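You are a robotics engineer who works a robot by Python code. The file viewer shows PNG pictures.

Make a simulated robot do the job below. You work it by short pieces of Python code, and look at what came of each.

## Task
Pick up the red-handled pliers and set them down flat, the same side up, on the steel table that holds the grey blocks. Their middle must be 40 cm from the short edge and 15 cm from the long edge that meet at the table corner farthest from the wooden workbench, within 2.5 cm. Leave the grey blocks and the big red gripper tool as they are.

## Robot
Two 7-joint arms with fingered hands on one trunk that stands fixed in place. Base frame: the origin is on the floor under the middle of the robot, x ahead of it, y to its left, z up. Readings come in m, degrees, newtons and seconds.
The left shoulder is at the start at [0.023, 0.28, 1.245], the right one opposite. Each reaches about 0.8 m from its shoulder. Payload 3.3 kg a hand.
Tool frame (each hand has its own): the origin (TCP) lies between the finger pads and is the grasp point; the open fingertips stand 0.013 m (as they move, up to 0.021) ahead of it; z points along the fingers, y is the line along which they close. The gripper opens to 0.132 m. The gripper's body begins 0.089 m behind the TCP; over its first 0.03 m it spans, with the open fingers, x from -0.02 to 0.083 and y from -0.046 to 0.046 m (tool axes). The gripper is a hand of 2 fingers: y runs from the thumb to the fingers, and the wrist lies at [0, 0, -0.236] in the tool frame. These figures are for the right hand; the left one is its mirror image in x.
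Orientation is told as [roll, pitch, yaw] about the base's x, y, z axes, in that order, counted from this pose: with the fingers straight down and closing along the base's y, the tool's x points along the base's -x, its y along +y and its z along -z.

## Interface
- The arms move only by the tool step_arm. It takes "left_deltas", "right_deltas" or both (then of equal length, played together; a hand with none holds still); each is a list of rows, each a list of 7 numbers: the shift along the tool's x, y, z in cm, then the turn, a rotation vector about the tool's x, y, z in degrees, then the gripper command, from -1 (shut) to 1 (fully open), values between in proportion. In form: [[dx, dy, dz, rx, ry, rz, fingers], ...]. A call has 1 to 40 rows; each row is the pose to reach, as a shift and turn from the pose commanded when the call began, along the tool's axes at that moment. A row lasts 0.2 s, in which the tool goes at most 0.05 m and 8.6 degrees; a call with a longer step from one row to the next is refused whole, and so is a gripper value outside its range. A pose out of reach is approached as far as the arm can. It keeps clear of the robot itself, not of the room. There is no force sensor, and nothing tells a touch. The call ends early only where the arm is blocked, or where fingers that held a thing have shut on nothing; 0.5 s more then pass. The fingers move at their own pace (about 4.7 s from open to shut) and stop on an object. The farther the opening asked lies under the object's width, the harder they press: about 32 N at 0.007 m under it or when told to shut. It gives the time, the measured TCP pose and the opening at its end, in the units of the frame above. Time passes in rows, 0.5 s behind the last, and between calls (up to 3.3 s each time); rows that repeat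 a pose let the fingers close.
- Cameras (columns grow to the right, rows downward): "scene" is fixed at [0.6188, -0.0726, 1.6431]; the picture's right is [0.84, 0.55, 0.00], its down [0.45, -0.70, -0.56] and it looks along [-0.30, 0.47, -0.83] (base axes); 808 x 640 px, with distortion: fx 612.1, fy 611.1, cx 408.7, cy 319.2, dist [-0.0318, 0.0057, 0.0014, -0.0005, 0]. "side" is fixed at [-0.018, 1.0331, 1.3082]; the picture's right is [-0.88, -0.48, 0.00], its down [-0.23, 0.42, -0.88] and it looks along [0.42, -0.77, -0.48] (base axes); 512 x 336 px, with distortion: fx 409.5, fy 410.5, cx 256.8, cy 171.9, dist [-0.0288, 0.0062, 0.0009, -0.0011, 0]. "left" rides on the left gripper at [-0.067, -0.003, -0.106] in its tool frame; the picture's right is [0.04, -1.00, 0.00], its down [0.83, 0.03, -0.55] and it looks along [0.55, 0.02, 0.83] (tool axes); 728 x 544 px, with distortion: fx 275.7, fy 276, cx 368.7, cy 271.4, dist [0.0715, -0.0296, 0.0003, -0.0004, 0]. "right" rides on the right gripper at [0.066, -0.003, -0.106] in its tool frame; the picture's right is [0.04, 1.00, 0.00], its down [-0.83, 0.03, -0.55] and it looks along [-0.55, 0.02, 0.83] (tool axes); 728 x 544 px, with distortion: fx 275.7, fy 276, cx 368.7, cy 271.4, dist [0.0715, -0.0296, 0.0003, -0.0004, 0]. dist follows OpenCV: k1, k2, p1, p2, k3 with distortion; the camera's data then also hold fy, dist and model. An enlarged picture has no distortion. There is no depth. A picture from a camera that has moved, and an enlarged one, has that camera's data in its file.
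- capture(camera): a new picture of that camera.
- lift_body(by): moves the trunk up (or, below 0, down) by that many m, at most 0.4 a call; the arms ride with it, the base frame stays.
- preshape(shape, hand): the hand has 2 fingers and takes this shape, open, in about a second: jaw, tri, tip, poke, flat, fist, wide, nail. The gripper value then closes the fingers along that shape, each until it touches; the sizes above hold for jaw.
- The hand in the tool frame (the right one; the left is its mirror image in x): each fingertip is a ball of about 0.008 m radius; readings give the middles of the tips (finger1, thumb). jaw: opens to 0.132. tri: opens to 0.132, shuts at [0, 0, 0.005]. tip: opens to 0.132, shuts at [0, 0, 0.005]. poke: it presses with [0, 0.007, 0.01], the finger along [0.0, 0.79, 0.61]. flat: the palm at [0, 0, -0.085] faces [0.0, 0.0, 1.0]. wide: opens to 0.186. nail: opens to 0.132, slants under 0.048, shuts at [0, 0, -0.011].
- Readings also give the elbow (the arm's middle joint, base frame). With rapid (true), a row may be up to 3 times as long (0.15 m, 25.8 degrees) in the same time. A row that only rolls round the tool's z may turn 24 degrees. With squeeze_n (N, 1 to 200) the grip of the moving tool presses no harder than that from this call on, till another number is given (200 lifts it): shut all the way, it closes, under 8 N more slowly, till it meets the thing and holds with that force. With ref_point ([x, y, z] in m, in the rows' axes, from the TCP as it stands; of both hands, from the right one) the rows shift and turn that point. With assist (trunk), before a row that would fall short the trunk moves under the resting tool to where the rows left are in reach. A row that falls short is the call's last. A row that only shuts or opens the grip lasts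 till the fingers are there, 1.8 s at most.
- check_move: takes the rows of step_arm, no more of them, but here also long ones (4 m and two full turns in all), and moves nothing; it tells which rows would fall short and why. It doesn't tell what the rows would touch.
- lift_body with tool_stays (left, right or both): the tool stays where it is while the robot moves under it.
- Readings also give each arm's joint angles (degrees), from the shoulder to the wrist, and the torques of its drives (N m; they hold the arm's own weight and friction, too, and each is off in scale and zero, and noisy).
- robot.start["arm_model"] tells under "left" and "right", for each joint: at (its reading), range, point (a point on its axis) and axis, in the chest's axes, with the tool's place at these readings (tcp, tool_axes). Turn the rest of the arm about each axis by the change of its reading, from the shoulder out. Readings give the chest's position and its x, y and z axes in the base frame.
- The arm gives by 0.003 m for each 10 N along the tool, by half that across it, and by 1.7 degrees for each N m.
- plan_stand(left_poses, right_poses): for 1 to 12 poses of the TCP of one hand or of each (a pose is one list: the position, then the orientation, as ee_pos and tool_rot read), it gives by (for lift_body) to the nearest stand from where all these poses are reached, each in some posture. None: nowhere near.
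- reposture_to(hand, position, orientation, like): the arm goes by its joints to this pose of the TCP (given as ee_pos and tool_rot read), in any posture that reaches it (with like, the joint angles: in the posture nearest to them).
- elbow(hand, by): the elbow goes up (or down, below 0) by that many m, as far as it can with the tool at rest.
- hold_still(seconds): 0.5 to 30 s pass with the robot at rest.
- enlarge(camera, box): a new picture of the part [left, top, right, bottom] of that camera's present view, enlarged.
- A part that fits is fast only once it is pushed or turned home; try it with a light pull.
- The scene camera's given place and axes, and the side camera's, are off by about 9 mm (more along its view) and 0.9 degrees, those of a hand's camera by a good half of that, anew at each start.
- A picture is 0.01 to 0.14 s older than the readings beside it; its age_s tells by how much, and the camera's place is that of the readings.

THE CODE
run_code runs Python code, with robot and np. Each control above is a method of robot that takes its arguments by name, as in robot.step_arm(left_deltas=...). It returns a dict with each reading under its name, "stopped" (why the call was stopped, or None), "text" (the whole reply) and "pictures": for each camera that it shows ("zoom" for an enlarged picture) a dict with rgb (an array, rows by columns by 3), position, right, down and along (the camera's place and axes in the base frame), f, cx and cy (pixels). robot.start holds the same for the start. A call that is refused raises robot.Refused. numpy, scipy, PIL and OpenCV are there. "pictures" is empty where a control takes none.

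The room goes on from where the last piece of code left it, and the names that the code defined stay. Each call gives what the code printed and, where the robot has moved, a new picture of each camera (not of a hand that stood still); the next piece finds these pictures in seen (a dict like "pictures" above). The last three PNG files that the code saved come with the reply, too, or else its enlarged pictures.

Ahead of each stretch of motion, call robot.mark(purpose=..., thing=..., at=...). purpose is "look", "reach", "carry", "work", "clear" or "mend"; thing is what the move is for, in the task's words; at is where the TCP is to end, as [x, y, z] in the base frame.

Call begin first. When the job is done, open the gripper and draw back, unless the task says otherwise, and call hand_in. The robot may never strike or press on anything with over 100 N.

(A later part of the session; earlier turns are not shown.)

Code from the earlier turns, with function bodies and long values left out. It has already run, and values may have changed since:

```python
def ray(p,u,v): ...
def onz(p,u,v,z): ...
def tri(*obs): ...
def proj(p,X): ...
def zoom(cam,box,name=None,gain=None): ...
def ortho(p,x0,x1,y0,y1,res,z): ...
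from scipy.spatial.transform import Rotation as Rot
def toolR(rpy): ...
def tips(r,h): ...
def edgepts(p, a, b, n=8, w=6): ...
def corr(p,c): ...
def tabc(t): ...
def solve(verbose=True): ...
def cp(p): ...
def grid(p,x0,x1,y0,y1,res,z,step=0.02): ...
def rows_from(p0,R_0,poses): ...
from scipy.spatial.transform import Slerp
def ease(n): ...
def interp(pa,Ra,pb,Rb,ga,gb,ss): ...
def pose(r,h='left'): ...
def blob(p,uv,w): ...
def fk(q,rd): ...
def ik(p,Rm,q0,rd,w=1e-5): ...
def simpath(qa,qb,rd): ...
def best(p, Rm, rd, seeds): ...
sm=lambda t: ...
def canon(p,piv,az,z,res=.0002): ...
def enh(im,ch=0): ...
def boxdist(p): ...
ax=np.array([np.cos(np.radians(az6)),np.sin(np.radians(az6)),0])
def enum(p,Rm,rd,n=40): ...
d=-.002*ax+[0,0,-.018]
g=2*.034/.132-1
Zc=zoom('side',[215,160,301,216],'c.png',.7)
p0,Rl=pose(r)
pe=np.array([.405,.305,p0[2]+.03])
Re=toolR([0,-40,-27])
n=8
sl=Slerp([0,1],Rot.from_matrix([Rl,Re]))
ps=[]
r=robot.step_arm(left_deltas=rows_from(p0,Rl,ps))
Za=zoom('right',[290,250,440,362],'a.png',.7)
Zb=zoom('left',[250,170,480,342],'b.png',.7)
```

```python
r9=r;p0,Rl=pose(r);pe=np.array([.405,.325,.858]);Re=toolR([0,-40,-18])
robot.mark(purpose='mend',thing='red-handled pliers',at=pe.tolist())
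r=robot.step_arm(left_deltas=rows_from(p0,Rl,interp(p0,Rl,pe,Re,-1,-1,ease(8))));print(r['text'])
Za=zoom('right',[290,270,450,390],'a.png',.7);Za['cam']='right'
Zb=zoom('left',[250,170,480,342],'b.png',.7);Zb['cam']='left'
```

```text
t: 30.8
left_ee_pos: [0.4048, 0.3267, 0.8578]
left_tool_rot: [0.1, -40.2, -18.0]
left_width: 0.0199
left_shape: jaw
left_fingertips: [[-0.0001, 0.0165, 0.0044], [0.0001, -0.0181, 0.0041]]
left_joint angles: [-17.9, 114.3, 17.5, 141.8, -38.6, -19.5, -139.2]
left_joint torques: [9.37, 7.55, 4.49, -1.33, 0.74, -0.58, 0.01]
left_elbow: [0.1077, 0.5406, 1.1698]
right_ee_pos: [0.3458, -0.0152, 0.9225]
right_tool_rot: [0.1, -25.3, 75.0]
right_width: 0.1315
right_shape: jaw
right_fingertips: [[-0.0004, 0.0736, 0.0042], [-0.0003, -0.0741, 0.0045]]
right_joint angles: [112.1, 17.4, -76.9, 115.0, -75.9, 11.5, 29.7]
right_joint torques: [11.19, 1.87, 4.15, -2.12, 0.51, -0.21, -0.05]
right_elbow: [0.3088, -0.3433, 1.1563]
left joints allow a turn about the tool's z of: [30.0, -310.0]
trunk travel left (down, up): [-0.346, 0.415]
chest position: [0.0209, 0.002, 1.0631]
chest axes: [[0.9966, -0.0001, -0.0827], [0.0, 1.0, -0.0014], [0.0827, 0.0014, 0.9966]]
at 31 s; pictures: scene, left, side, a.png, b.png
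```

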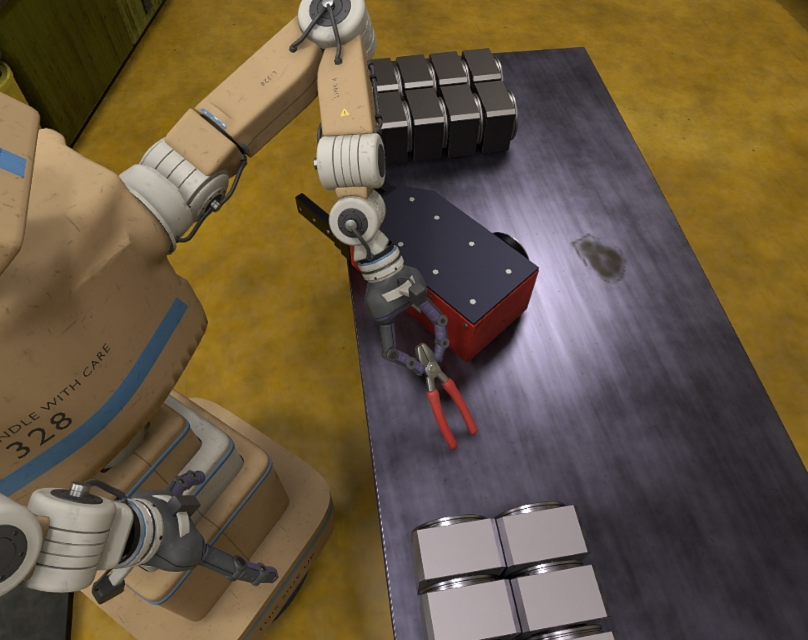

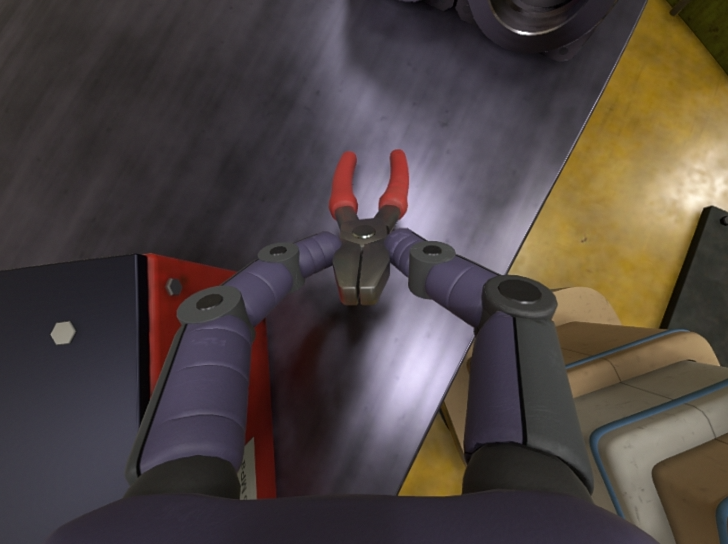

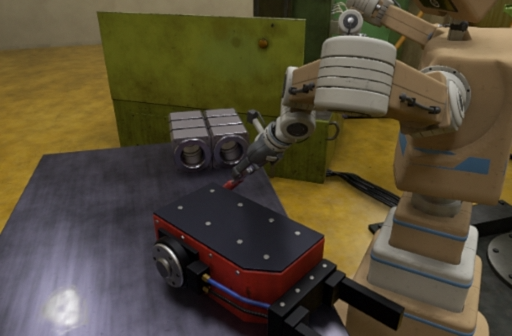

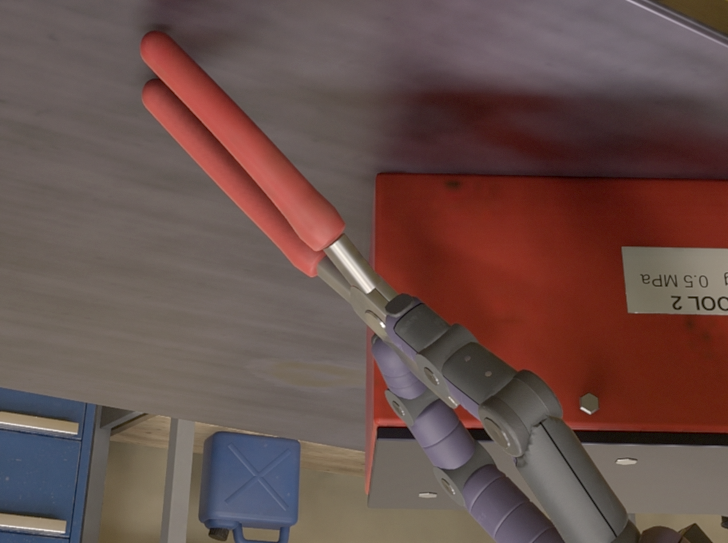

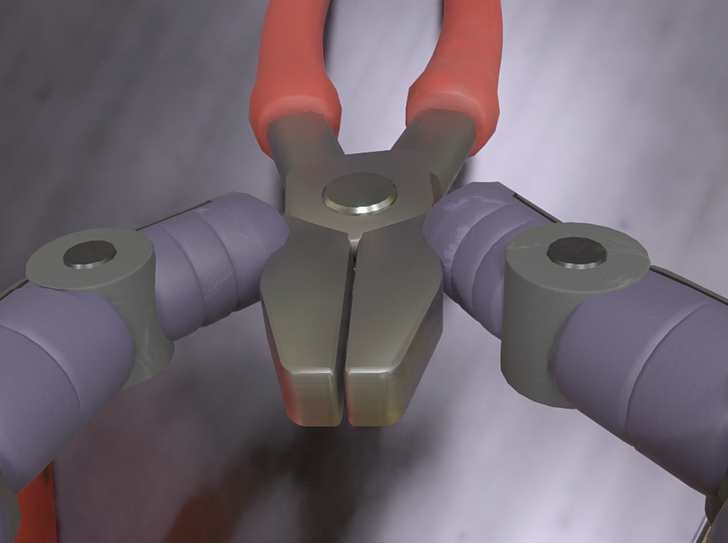

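```python
e1=tri((cp(Za),157,48),(cp(dict(seen['scene'],cam='scene')),452,443));e2=tri((cp(Za),156,95),(cp(dict(seen['scene'],cam='scene')),472.5,430));bl=np.mean(tips(r,'left'),0)
print(e1,e2,bl,np.linalg.norm((e1[0]+e2[0])/2-bl))
r10=r;p0,Rl=pose(r);pe=np.array([.425,.33,.903]);Re=toolR([0,-40,-15])
rows=rows_from(p0,Rl,interp(p0,Rl,pe,Re,-1,-1,ease(7)))
c=robot.check_move(left_deltas=rows);print(c['text'])
if 'every row is in reach' in c['text']:
    robot.mark(purpose='mend',thing='red-handled pliers',at=pe.tolist())
    r=robot.step_arm(left_deltas=rows);print(r['text'])
    Za=zoom('right',[280,280,460,415],'a.png',.7);Za['cam']='right'
    Zb=zoom('left',[250,170,480,342],'b.png',.7);Zb['cam']='left'
    Zs=zoom('scene',[370,310,540,445],'c.png',.7);Zs['cam']='scene'
```

```text
(array([0.4877, 0.272 , 0.7578]), [0.0019, 0.0019]) (array([0.5026, 0.3087, 0.757 ]), [0.0007, 0.0007]) [0.4072 0.3251 0.8546] 0.1355918557767161
every row is in reach
left fingertips at the last pose, as now bent (base frame): [[0.433, 0.346, 0.899], [0.423, 0.312, 0.9]]
t: 32.4
left_ee_pos: [0.4253, 0.3285, 0.9038]
left_tool_rot: [-0.2, -40.0, -14.9]
left_width: 0.0199
left_shape: jaw
left_fingertips: [[-0.0001, 0.0165, 0.0044], [0.0001, -0.0181, 0.0041]]
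left_joint angles: [-12.9, 121.3, 21.2, 137.8, -41.3, -10.5, -130.2]
left_joint torques: [9.63, 6.76, 4.49, -2.84, 0.64, -0.72, 0.05]
left_elbow: [0.1111, 0.5252, 1.2086]
right_ee_pos: [0.3458, -0.0151, 0.9225]
right_tool_rot: [0.1, -25.3, 75.0]
right_width: 0.1315
right_shape: jaw
right_fingertips: [[-0.0004, 0.0736, 0.0042], [-0.0003, -0.0741, 0.0045]]
right_joint angles: [112.1, 17.4, -76.8, 115.0, -75.9, 11.5, 29.8]
right_joint torques: [11.1, 1.75, 4.22, -2.18, 0.48, -0.22, -0.1]
right_elbow: [0.3088, -0.3433, 1.1563]
left joints allow a turn about the tool's z of: [40.0, -300.0]
trunk travel left (down, up): [-0.346, 0.415]
chest position: [0.0209, 0.002, 1.0631]
chest axes: [[0.9966, -0.0001, -0.0827], [0.0, 1.0, -0.0014], [0.0827, 0.0014, 0.9966]]
at 32 s; pictures: scene, left, side, a.png, b.png, c.png
```

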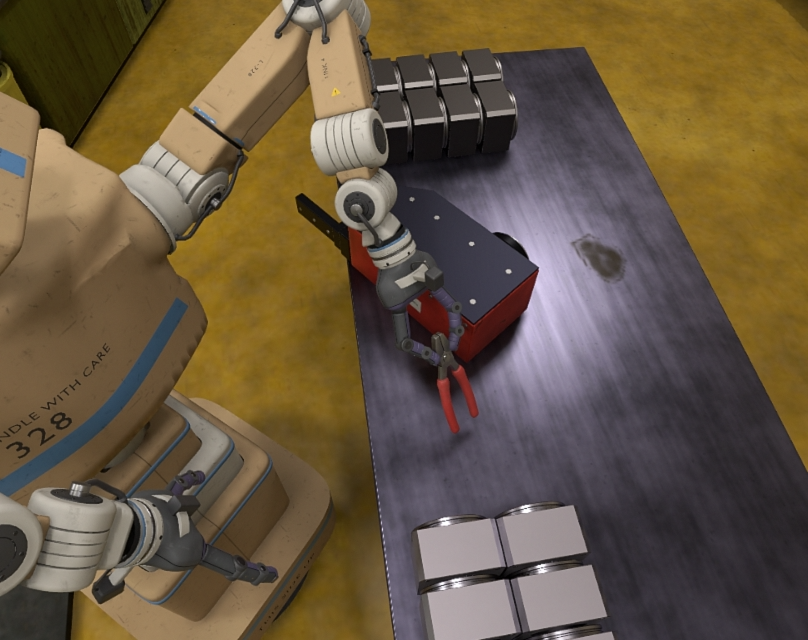

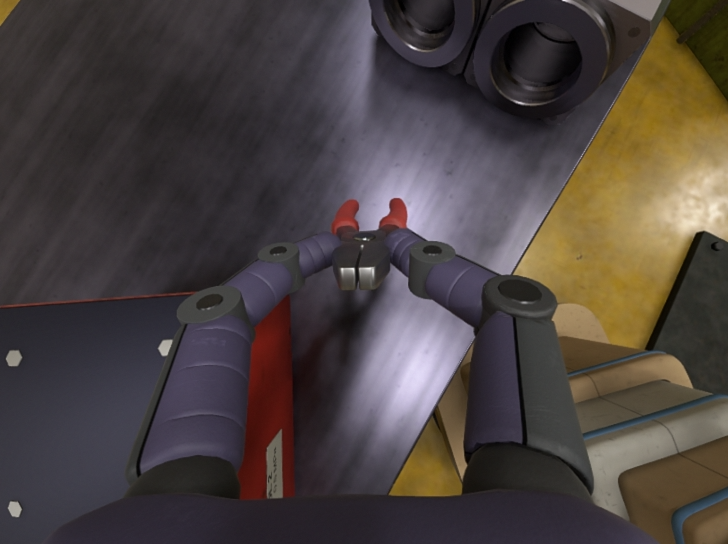

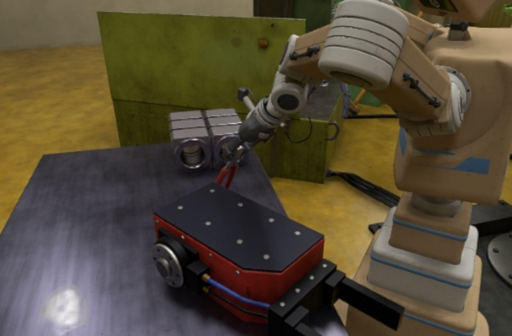

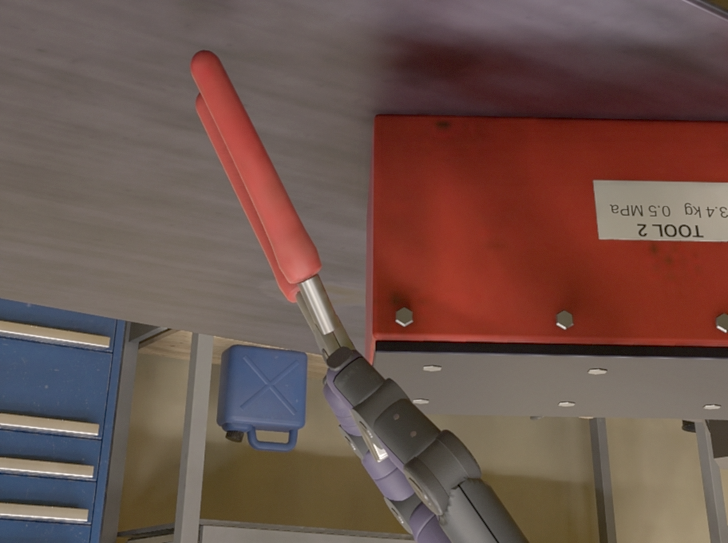

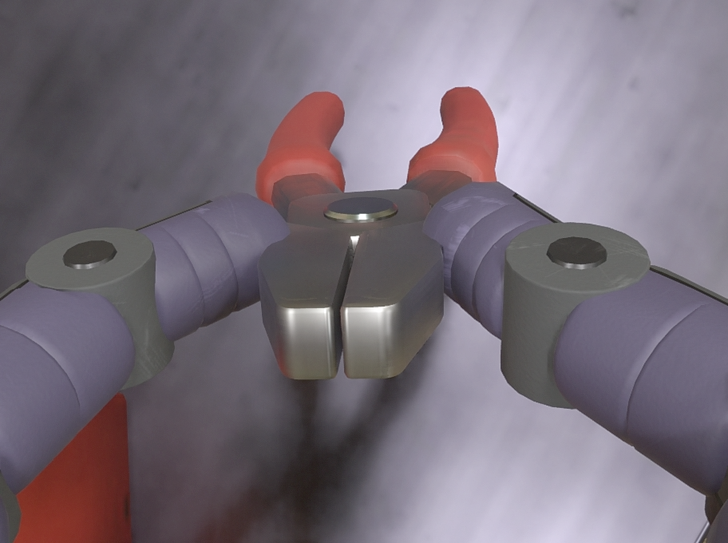

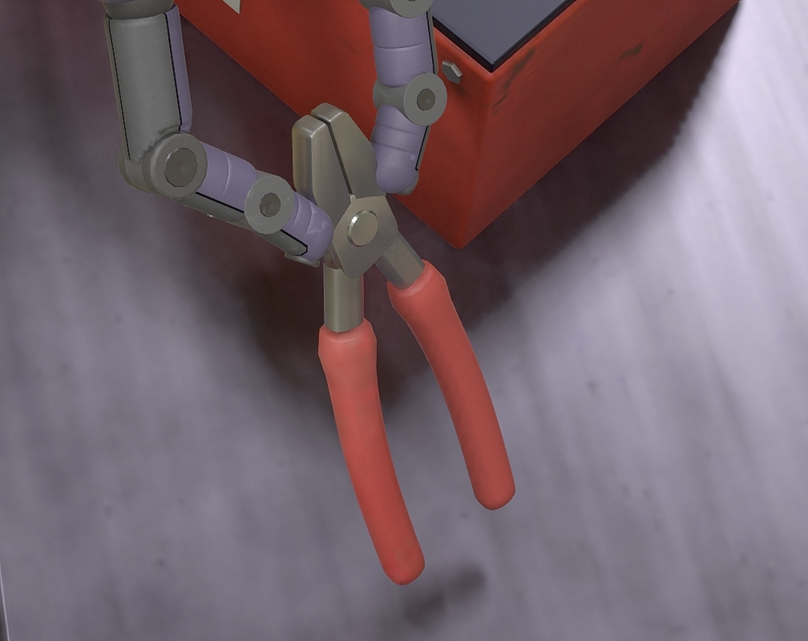

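```python
e1=tri((cp(Za),206,66),(cp(Zs),403,566),(cp(Zb),462,105));e2=tri((cp(Zs),494,491),(cp(Zb),323,109),(cp(Za),208,107));bl=np.mean(tips(r,'left'),0)
v=(e1[0]+e2[0])/2-bl;print(e1,e2,bl,v,np.linalg.norm(v),np.degrees(np.arccos(-v[2]/np.linalg.norm(v))))
pv=tri((cp(Zs),362,228),(cp(Zb),361,208));print(pv,pv[0]-bl)
r11=r;p0,Rl=pose(r)
for x,y in [(.41,.335),(.38,.34),(.41,.35),(.38,.355),(.36,.36),(.41,.365)]:
    res_=[]
    for pit in (-12,-8,-4,0,4):
        c=robot.check_move(left_deltas=rows_from(p0,Rl,interp(p0,Rl,[x,y,.903],toolR([0,pit,-15]),-1,-1,ease(9))))
        res_.append((pit,'every row is in reach' in c['text']))
    print(x,y,res_)
```

```text
(array([0.4819, 0.2872, 0.7791]), [0.0008, 0.0009, 0.001]) (array([0.4935, 0.3258, 0.7796]), [0.0011, 0.0007, 0.0005]) [0.4277 0.327  0.9005] [ 0.06   -0.0205 -0.1212] 0.13679911585136184 27.605958516123483
(array([0.4349, 0.3265, 0.8925]), [0.0005, 0.0005]) [ 0.0071 -0.0006 -0.0081]
0.41 0.335 [(-12, True), (-8, True), (-4, True), (0, True), (4, True)]
0.38 0.34 [(-12, True), (-8, True), (-4, True), (0, True), (4, True)]
0.41 0.35 [(-12, True), (-8, True), (-4, True), (0, True), (4, True)]
0.38 0.355 [(-12, True), (-8, True), (-4, True), (0, True), (4, True)]
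0.36 0.36 [(-12, True), (-8, True), (-4, True), (0, True), (4, True)]
0.41 0.365 [(-12, True), (-8, True), (-4, True), (0, True), (4, True)]
at 32 s; pictures: scene, side
```

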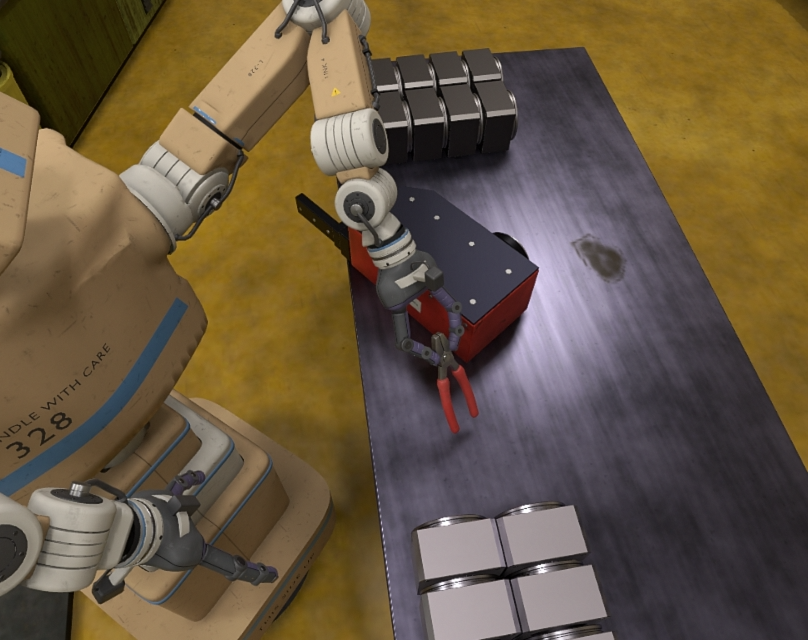

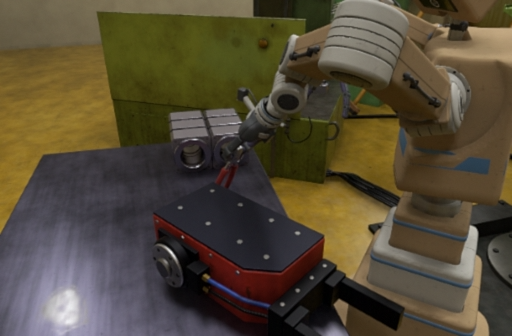

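```python
q11=np.array(r11['left_joint angles'])
for x,y in [(.43,.335),(.41,.34),(.40,.35),(.38,.355)]:
    print(x,y,[(pit,round(b[0]),b[1].round().tolist()) for pit in (-4,0,4) for b in [best(np.array([x,y,.903]),toolR([0,pit,-15]),r11,[q11])]])
    for pit in (0,4,8,14):
        print('    ',pit,robot.check_move(left_deltas=rows_from(p0,Rl,interp(p0,Rl,[x,y,.903],toolR([0,pit,-15]),-1,-1,ease(10))))['text'].split('\n')[0])
```

```text
0.43 0.335 [(-4, 5, [-42.0, 142.0, 52.0, 97.0, -74.0, 29.0, -142.0]), (0, 1, [-44.0, 146.0, 52.0, 91.0, -78.0, 33.0, -146.0]), (4, -7, [-47.0, 147.0, 56.0, 86.0, -84.0, 34.0, -151.0])]
     0 every row is in reach
     4 every row is in reach
     8 left hand would fall short: row 9, 10 (row 9: joint 2, 5 at its end (1 is at the shoulder); short by 0.002 m and 4.0 degrees; another posture of the arm reaches the last pose; with assist the robot looks for a place from which the rows are in reach)
     14 left hand would fall short: row 8, 9, 10 (row 8: joint 2, 5 at its end (1 is at the shoulder); short by 0.002 m and 6.0 degrees; another posture of the arm reaches the last pose; with assist the robot looks for a place from which the rows are in reach)
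0.41 0.34 [(-4, 8, [-38.0, 139.0, 49.0, 104.0, -72.0, 29.0, -139.0]), (0, 4, [-40.0, 143.0, 49.0, 98.0, -76.0, 33.0, -142.0]), (4, 0, [-42.0, 147.0, 49.0, 92.0, -79.0, 37.0, -147.0])]
     0 every row is in reach
     4 every row is in reach
     8 every row is in reach
     14 left hand would fall short: row 8, 9, 10 (row 8: joint 2, 5 at its end (1 is at the shoulder); short by 0.001 m and 4.0 degrees; another posture of the arm reaches the last pose; with assist the robot looks for a place from which the rows are in reach)
0.4 0.35 [(-4, 9, [-35.0, 138.0, 46.0, 106.0, -71.0, 30.0, -139.0]), (0, 6, [-37.0, 141.0, 47.0, 101.0, -74.0, 33.0, -142.0]), (4, 2, [-40.0, 145.0, 47.0, 95.0, -77.0, 37.0, -146.0])]
     0 every row is in reach
     4 every row is in reach
     8 every row is in reach
     14 left hand would fall short: row 9, 10 (row 9: joint 2, 5 at its end (1 is at the shoulder); short by 0.003 m and 6.0 degrees; another posture of the arm reaches the last pose; with assist the robot looks for a place from which the rows are in reach)
0.38 0.355 [(-4, 11, [-30.0, 136.0, 43.0, 112.0, -69.0, 29.0, -137.0]), (0, 8, [-33.0, 139.0, 44.0, 107.0, -72.0, 33.0, -139.0]), (4, 5, [-36.0, 142.0, 44.0, 102.0, -75.0, 36.0, -143.0])]
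     0 every row is in reach
     4 every row is in reach
     8 every row is in reach
     14 left hand would fall short: row 10 (row 10: joint 2, 5 at its end (1 is at the shoulder); short by 0.002 m and 4.0 degrees; another posture of the arm reaches the last pose; with assist the robot looks for a place from which the rows are in reach)
at 32 s; pictures: scene, side
```

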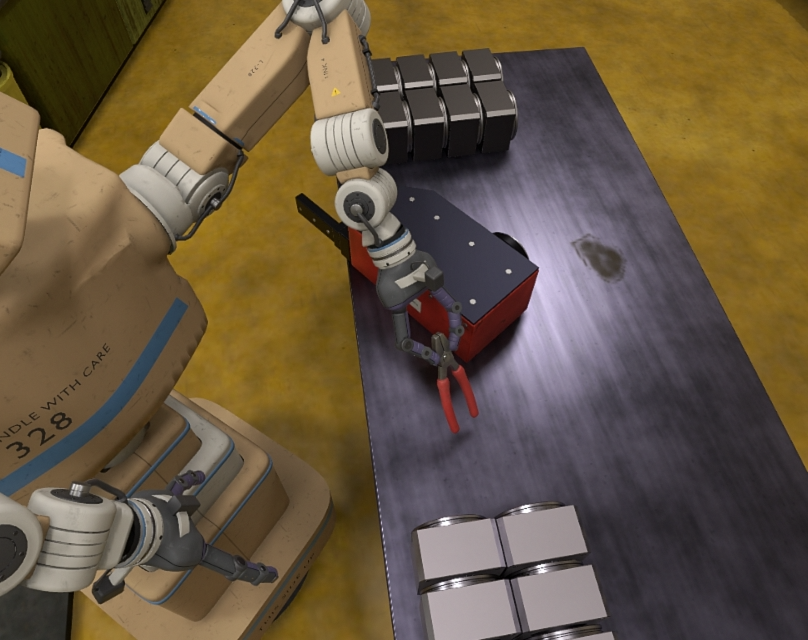

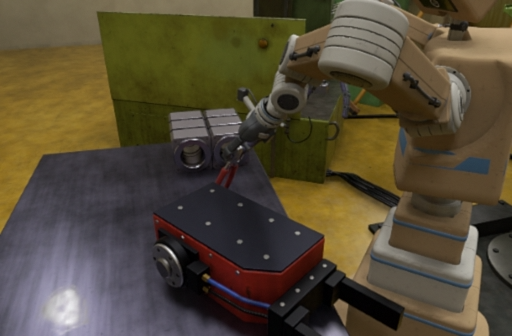

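```python
p0,Rl=pose(r11);pe=np.array([.403,.345,.905]);Re=toolR([0,3,-15])
robot.mark(purpose='mend',thing='red-handled pliers',at=pe.tolist())
r=robot.step_arm(left_deltas=rows_from(p0,Rl,interp(p0,Rl,pe,Re,-1,-1,ease(10))));print(r['text'])
Za=zoom('right',[300,280,480,415],'a.png',.7);Za['cam']='right'
Zb=zoom('left',[250,170,480,342],'b.png',.7);Zb['cam']='left'
Zs=zoom('scene',[350,290,520,425],'c.png',.7);Zs['cam']='scene'
```

```text
t: 34.8
left_ee_pos: [0.4035, 0.3462, 0.9039]
left_tool_rot: [0.2, 3.0, -15.2]
left_width: 0.02
left_shape: jaw
left_fingertips: [[-0.0001, 0.0165, 0.0044], [0.0001, -0.0181, 0.0041]]
left_joint angles: [-36.6, 146.1, 42.8, 98.5, -72.2, 37.6, -142.5]
left_joint torques: [15.34, 3.97, 3.78, -2.96, -0.02, 0.1, 0.07]
left_elbow: [0.2173, 0.4268, 1.2399]
right_ee_pos: [0.3459, -0.0151, 0.9225]
right_tool_rot: [0.1, -25.1, 75.0]
right_width: 0.1315
right_shape: jaw
right_fingertips: [[-0.0004, 0.0736, 0.0042], [-0.0003, -0.0741, 0.0045]]
right_joint angles: [112.0, 17.3, -76.9, 115.2, -75.8, 11.3, 29.9]
right_joint torques: [10.39, 2.77, 4.05, -2.08, 0.52, -0.2, -0.07]
right_elbow: [0.3056, -0.3398, 1.1557]
left joints allow a turn about the tool's z of: [30.0, -310.0]
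trunk travel left (down, up): [-0.346, 0.415]
chest position: [0.0207, 0.0005, 1.0645]
chest axes: [[0.9966, -0.0001, -0.0827], [0.0, 1.0, -0.0011], [0.0827, 0.0011, 0.9966]]
at 35 s; pictures: scene, left, side, a.png, b.png, c.png
```

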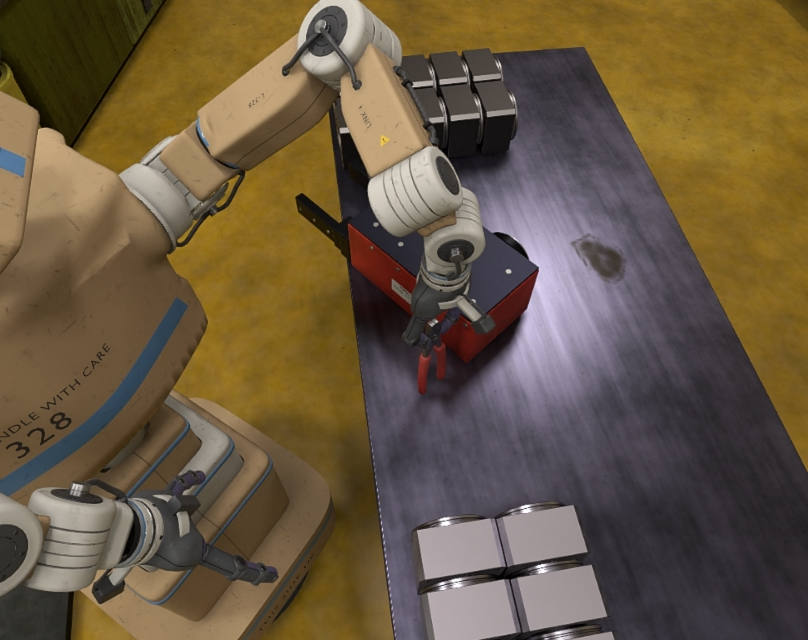

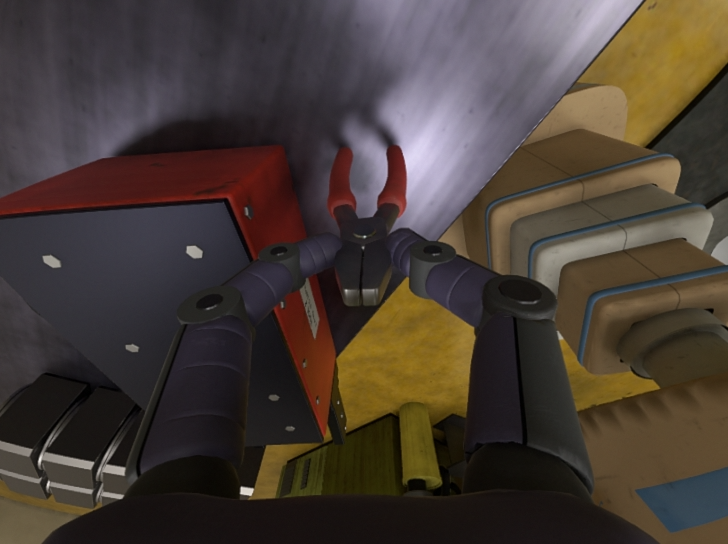

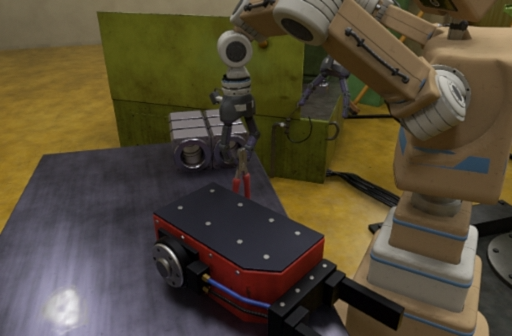

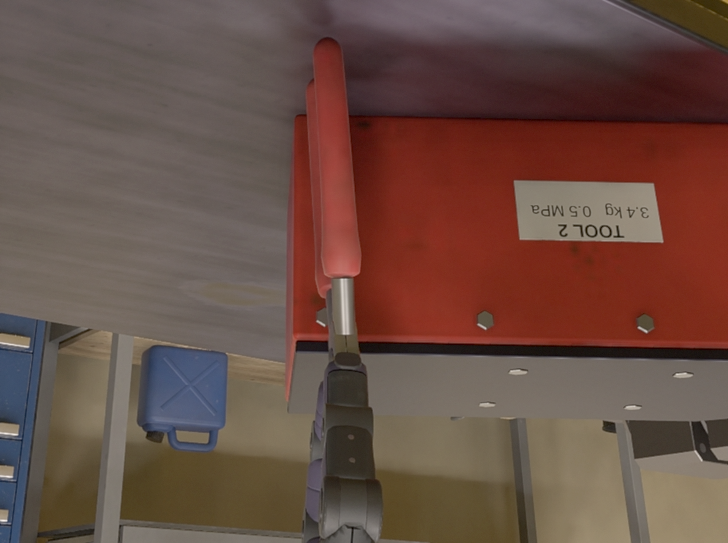

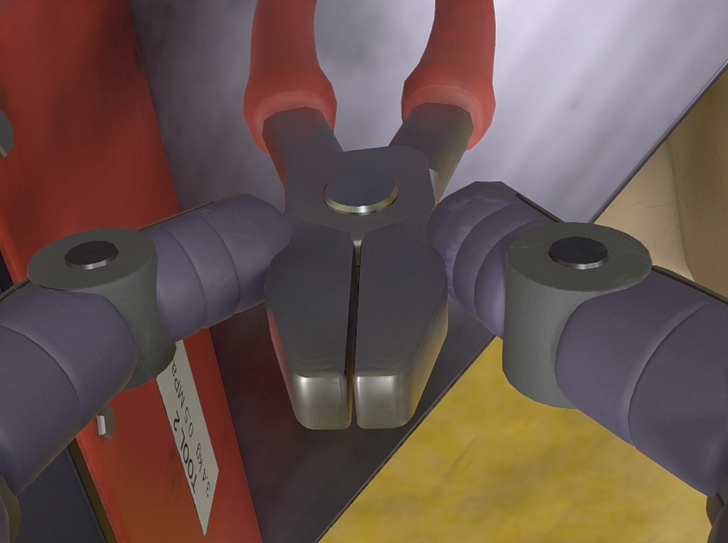

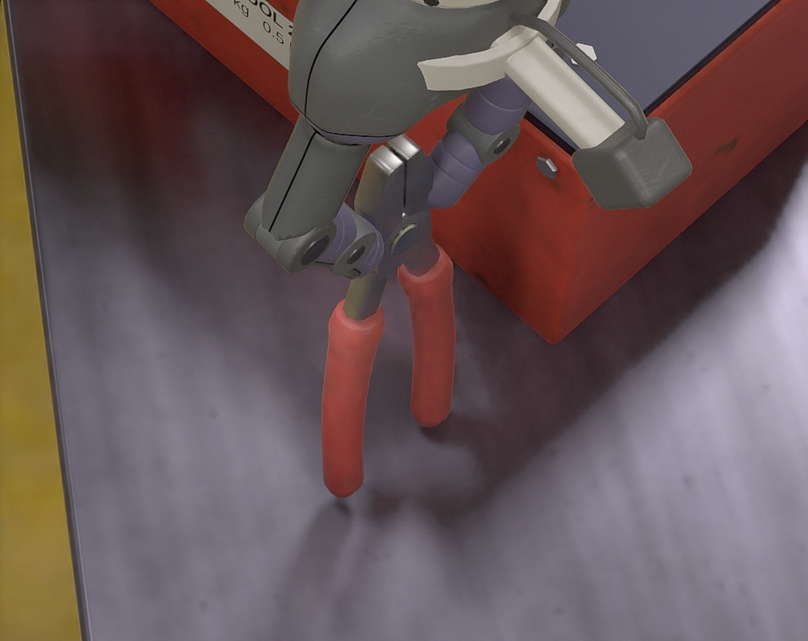

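```python
r12=r;Lc=dict(seen['left'],cam='left')
e1=tri((cp(Za),329,53),(cp(Zs),343,478),(cp(Lc),394.5,151));e2=tri((cp(Zs),431,408),(cp(Za),320,92),(cp(Lc),345,153));bl=np.mean(tips(r,'left'),0)
v=(e1[0]+e2[0])/2-bl;print(e1,e2,bl,v,np.linalg.norm(v),np.degrees(np.arccos(-v[2]/np.linalg.norm(v))))
pv=tri((cp(Zs),405,240),(cp(Zb),361,190));print(pv,pv[0]-bl)
Z_=zoom('right',[345,272,425,332],'a.png',.7)
Z_=zoom('right',[345,350,425,410],'b.png',.6)
Z_=zoom('side',[195,130,300,199],'c.png',.7)
```

```text
(array([0.4026, 0.322 , 0.7623]), [0.0018, 0.0006, 0.0023]) (array([0.4138, 0.3617, 0.762 ]), [0.0009, 0.0018, 0.0022]) [0.4031 0.3455 0.8997] [ 0.0051 -0.0036 -0.1375] 0.13762308522317546 2.610434300304865
(array([0.405 , 0.3458, 0.8858]), [0.0003, 0.0003]) [ 0.0019  0.0003 -0.0139]
at 35 s; pictures: a.png, b.png, c.png
```

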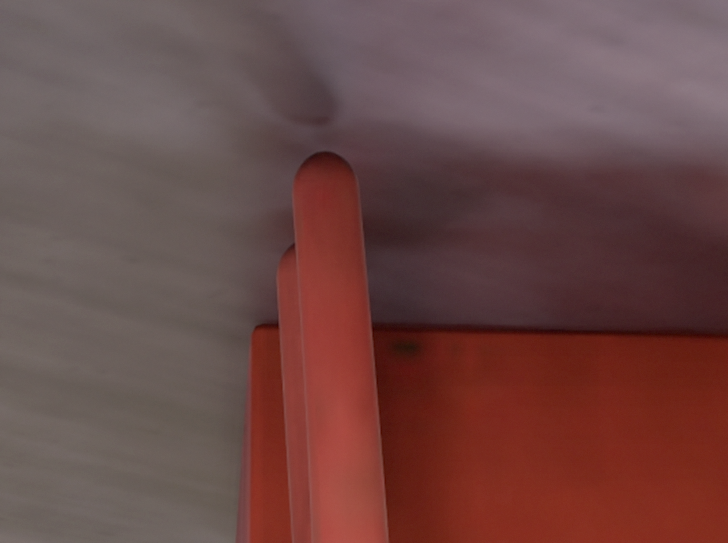

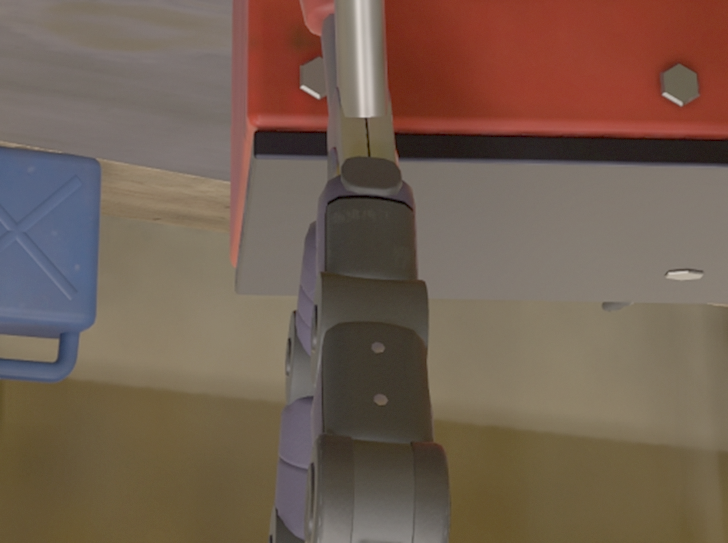

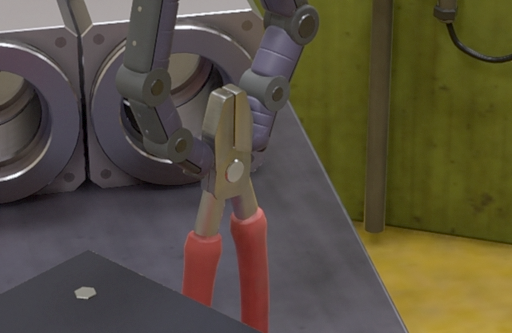

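```python
p0,Rl=pose(r12);hd=np.array([np.cos(np.radians(-15.5)),np.sin(np.radians(-15.5)),0])
ps=[(p0+[0,0,-.005],Rl,-1),(p0+[0,0,-.0085],Rl,-1)]+[(p0+hd*s_+[0,0,z],toolR([0,pit,-15]),-1) for s_,z,pit in ((.002,-.009,2.5),(.008,-.009,1),(.017,-.0094,-1),(.026,-.0104,-3),(.032,-.0113,-4.5))]
rows=rows_from(p0,Rl,ps);c=robot.check_move(left_deltas=rows);print(c['text'])
if 'every row is in reach' in c['text']:
    robot.mark(purpose='mend',thing='red-handled pliers',at=ps[-1][0].tolist())
    r=robot.step_arm(left_deltas=rows);print(r['text'])
    Za=zoom('right',[280,270,460,405],'a.png',.7);Za['cam']='right'
    Zb=zoom('left',[250,170,480,342],'b.png',.7);Zb['cam']='left'
    Zs=zoom('scene',[350,290,520,425],'c.png',.7);Zs['cam']='scene'
```

```text
every row is in reach
left fingertips at the last pose, as now bent (base frame): [[0.439, 0.354, 0.888], [0.43, 0.321, 0.889]]
t: 36.6
left_ee_pos: [0.4336, 0.3379, 0.8952]
left_tool_rot: [-0.1, -4.2, -14.7]
left_width: 0.0209
left_shape: jaw
left_fingertips: [[-0.0001, 0.0157, 0.0034], [0.0001, -0.0181, 0.0041]]
left_joint angles: [-38.2, 143.9, 43.9, 99.0, -66.3, 31.0, -139.1]
left_joint torques: [12.92, 2.84, 2.74, -2.68, -0.04, -0.16, -0.05]
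left_elbow: [0.2207, 0.4367, 1.2301]
right_ee_pos: [0.3457, -0.0154, 0.9225]
right_tool_rot: [0.1, -25.3, 75.0]
right_width: 0.1315
right_shape: jaw
right_fingertips: [[-0.0004, 0.0736, 0.0042], [-0.0003, -0.0741, 0.0045]]
right_joint angles: [112.0, 17.4, -77.0, 115.1, -75.8, 11.3, 29.8]
right_joint torques: [10.79, 2.13, 4.36, -1.78, 0.49, -0.24, -0.08]
right_elbow: [0.3056, -0.3398, 1.1557]
left joints allow a turn about the tool's z of: [30.0, -310.0]
trunk travel left (down, up): [-0.346, 0.415]
chest position: [0.0203, 0.0001, 1.0645]
chest axes: [[0.9966, -0.0001, -0.0823], [0.0, 1.0, -0.0007], [0.0823, 0.0007, 0.9966]]
at 37 s; pictures: scene, left, side, a.png, b.png, c.png
```

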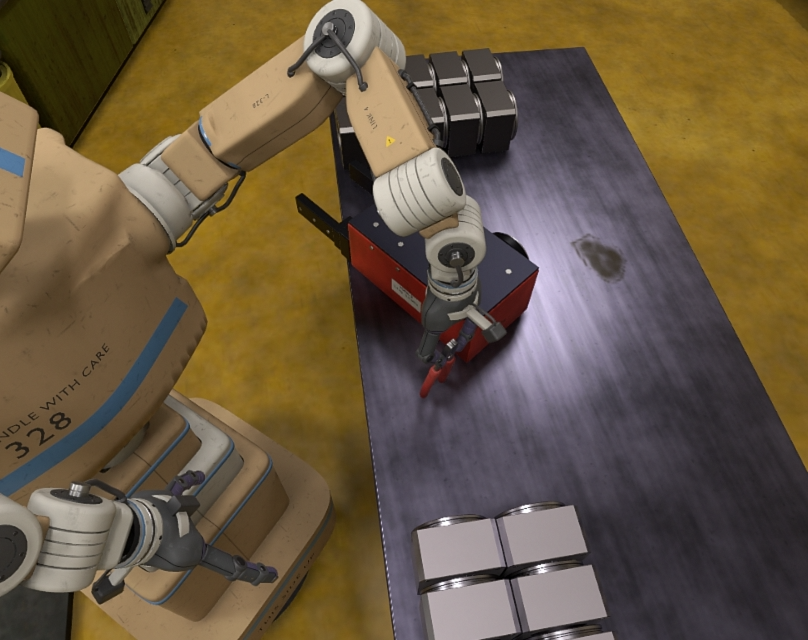

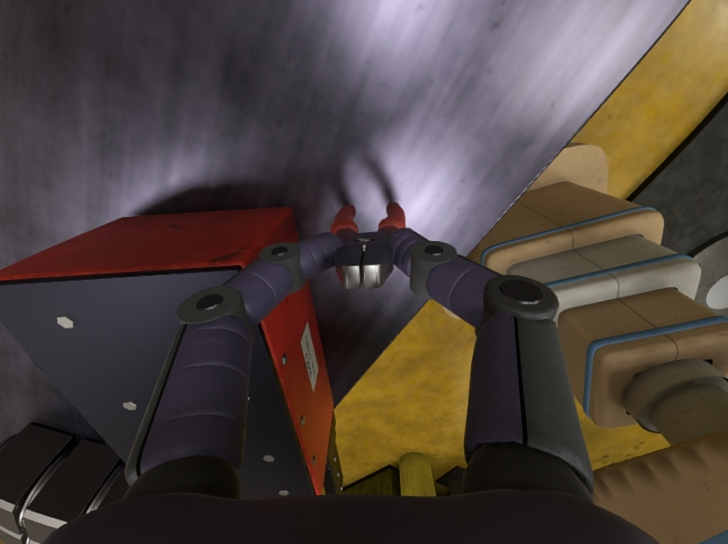

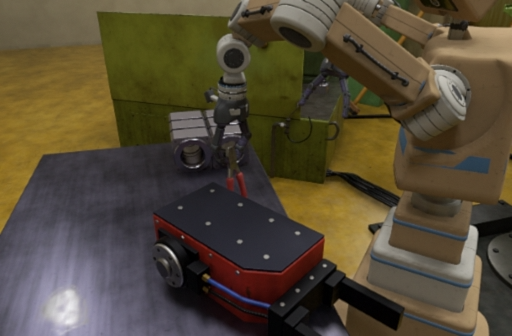

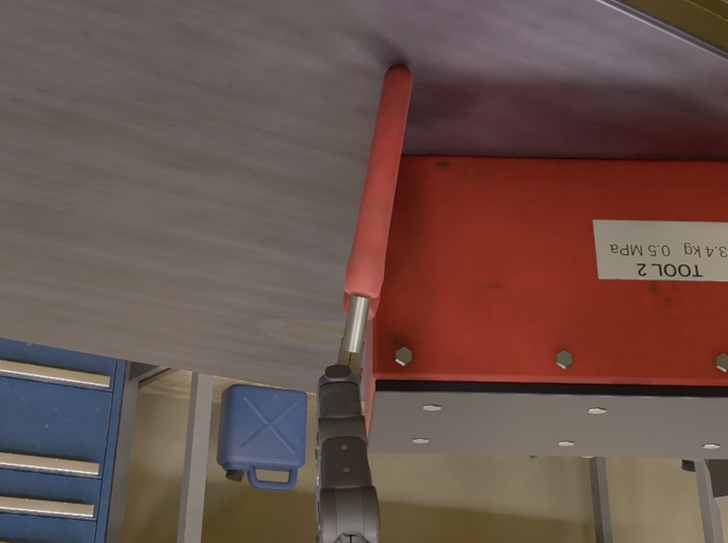

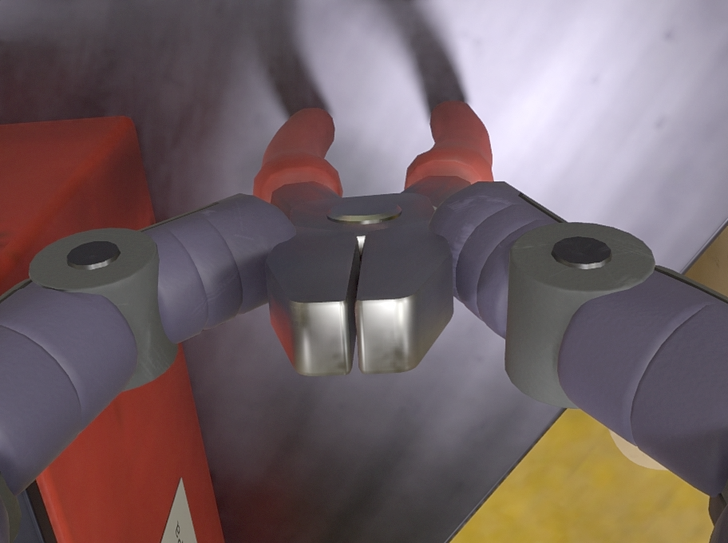

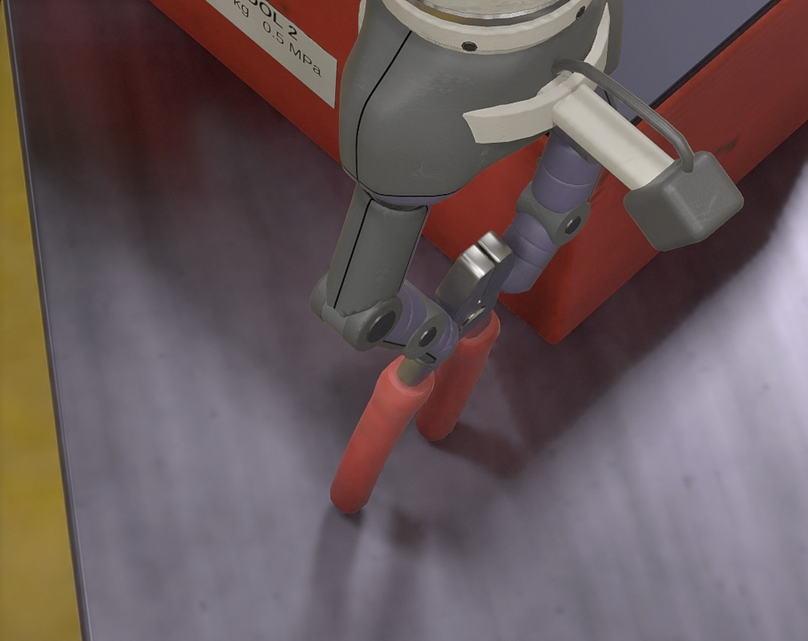

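```python
r13=r;p0,Rl=pose(r);Lc=dict(seen['left'],cam='left')
e1=tri((cp(Za),398,79),(cp(Zs),349,496));e2=onz(cp(Zs),434,423,e1[0][2]);bl=np.mean(tips(r,'left'),0);E0=(e1[0]+e2)/2
v=bl-E0;Lh=np.linalg.norm(v);ph0=np.arctan2(v@hd,v[2]);print(e1,e2,bl,Lh,np.degrees(ph0))
ps=[];ph1=np.radians(80)
for s_ in ease(17):
    ph=ph0+(ph1-ph0)*s_;fr=(np.sin(ph)-np.sin(ph0))/(np.sin(ph1)-np.sin(ph0))
    b=bl+hd*(Lh*(np.sin(ph)-np.sin(ph0))+.0065*(ph-ph0))+[0,0,Lh*(np.cos(ph)-np.cos(ph0))+.0025*min(1,s_*3)]
    Rm=toolR([0,-4.2-27*(.6*fr+.4*s_),-15]);ps.append((b-Rm@(Rl.T@(bl-p0)),Rm,-1))
print(ps[-1][0])
rows=rows_from(p0,Rl,ps);c=robot.check_move(left_deltas=rows+rows_from(p0,Rl,[(ps[-1][0]-[.008,.004,.02],ps[-1][1],-1)]));print(c['text'])
if 'every row is in reach' in c['text']:
    robot.mark(purpose='mend',thing='red-handled pliers',at=ps[-1][0].tolist())
    r=robot.step_arm(left_deltas=rows);print(r['text'])
    Za=zoom('right',[255,250,415,370],'a.png',.7);Za['cam']='right'
    Zb=zoom('left',[250,170,480,342],'b.png',.7);Zb['cam']='left'
    Zs=zoom('scene',[400,350,570,485],'c.png',.7);Zs['cam']='scene'
```

```text
(array([0.4055, 0.32  , 0.7568]), [0.0005, 0.0005]) [0.4159 0.3591 0.7568] [0.4336 0.3367 0.8915] 0.13661508438097866 9.614040737334667
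[0.5473 0.3063 0.7862]
every row is in reach
left fingertips at the last pose, as now bent (base frame): [[0.546, 0.318, 0.761], [0.538, 0.285, 0.761]]
t: 40.5
left_ee_pos: [0.5478, 0.3057, 0.7842]
left_tool_rot: [0.4, -31.4, -15.3]
left_width: 0.0203
left_shape: jaw
left_fingertips: [[-0.0001, 0.0174, 0.0046], [-0.0002, -0.0187, 0.0054]]
left_joint angles: [-60.2, 138.6, 44.0, 99.6, -35.0, -7.1, -139.3]
left_joint torques: [17.82, 1.66, 4.59, -1.87, 0.62, -0.46, 0.01]
left_elbow: [0.2565, 0.4559, 1.1416]
right_ee_pos: [0.3459, -0.0152, 0.9225]
right_tool_rot: [0.1, -25.3, 75.0]
right_width: 0.1315
right_shape: jaw
right_fingertips: [[-0.0004, 0.0736, 0.0042], [-0.0003, -0.0741, 0.0045]]
right_joint angles: [112.0, 17.4, -76.9, 115.2, -75.8, 11.3, 29.9]
right_joint torques: [10.89, 2.1, 4.32, -1.74, 0.44, -0.21, -0.13]
right_elbow: [0.3056, -0.3398, 1.1557]
left joints allow a turn about the tool's z of: [40.0, -310.0]
trunk travel left (down, up): [-0.346, 0.415]
chest position: [0.0208, 0.0005, 1.0644]
chest axes: [[0.9966, -0.0001, -0.0828], [0.0, 1.0, -0.0011], [0.0828, 0.0011, 0.9966]]
at 40 s; pictures: scene, left, side, a.png, b.png, c.png
```

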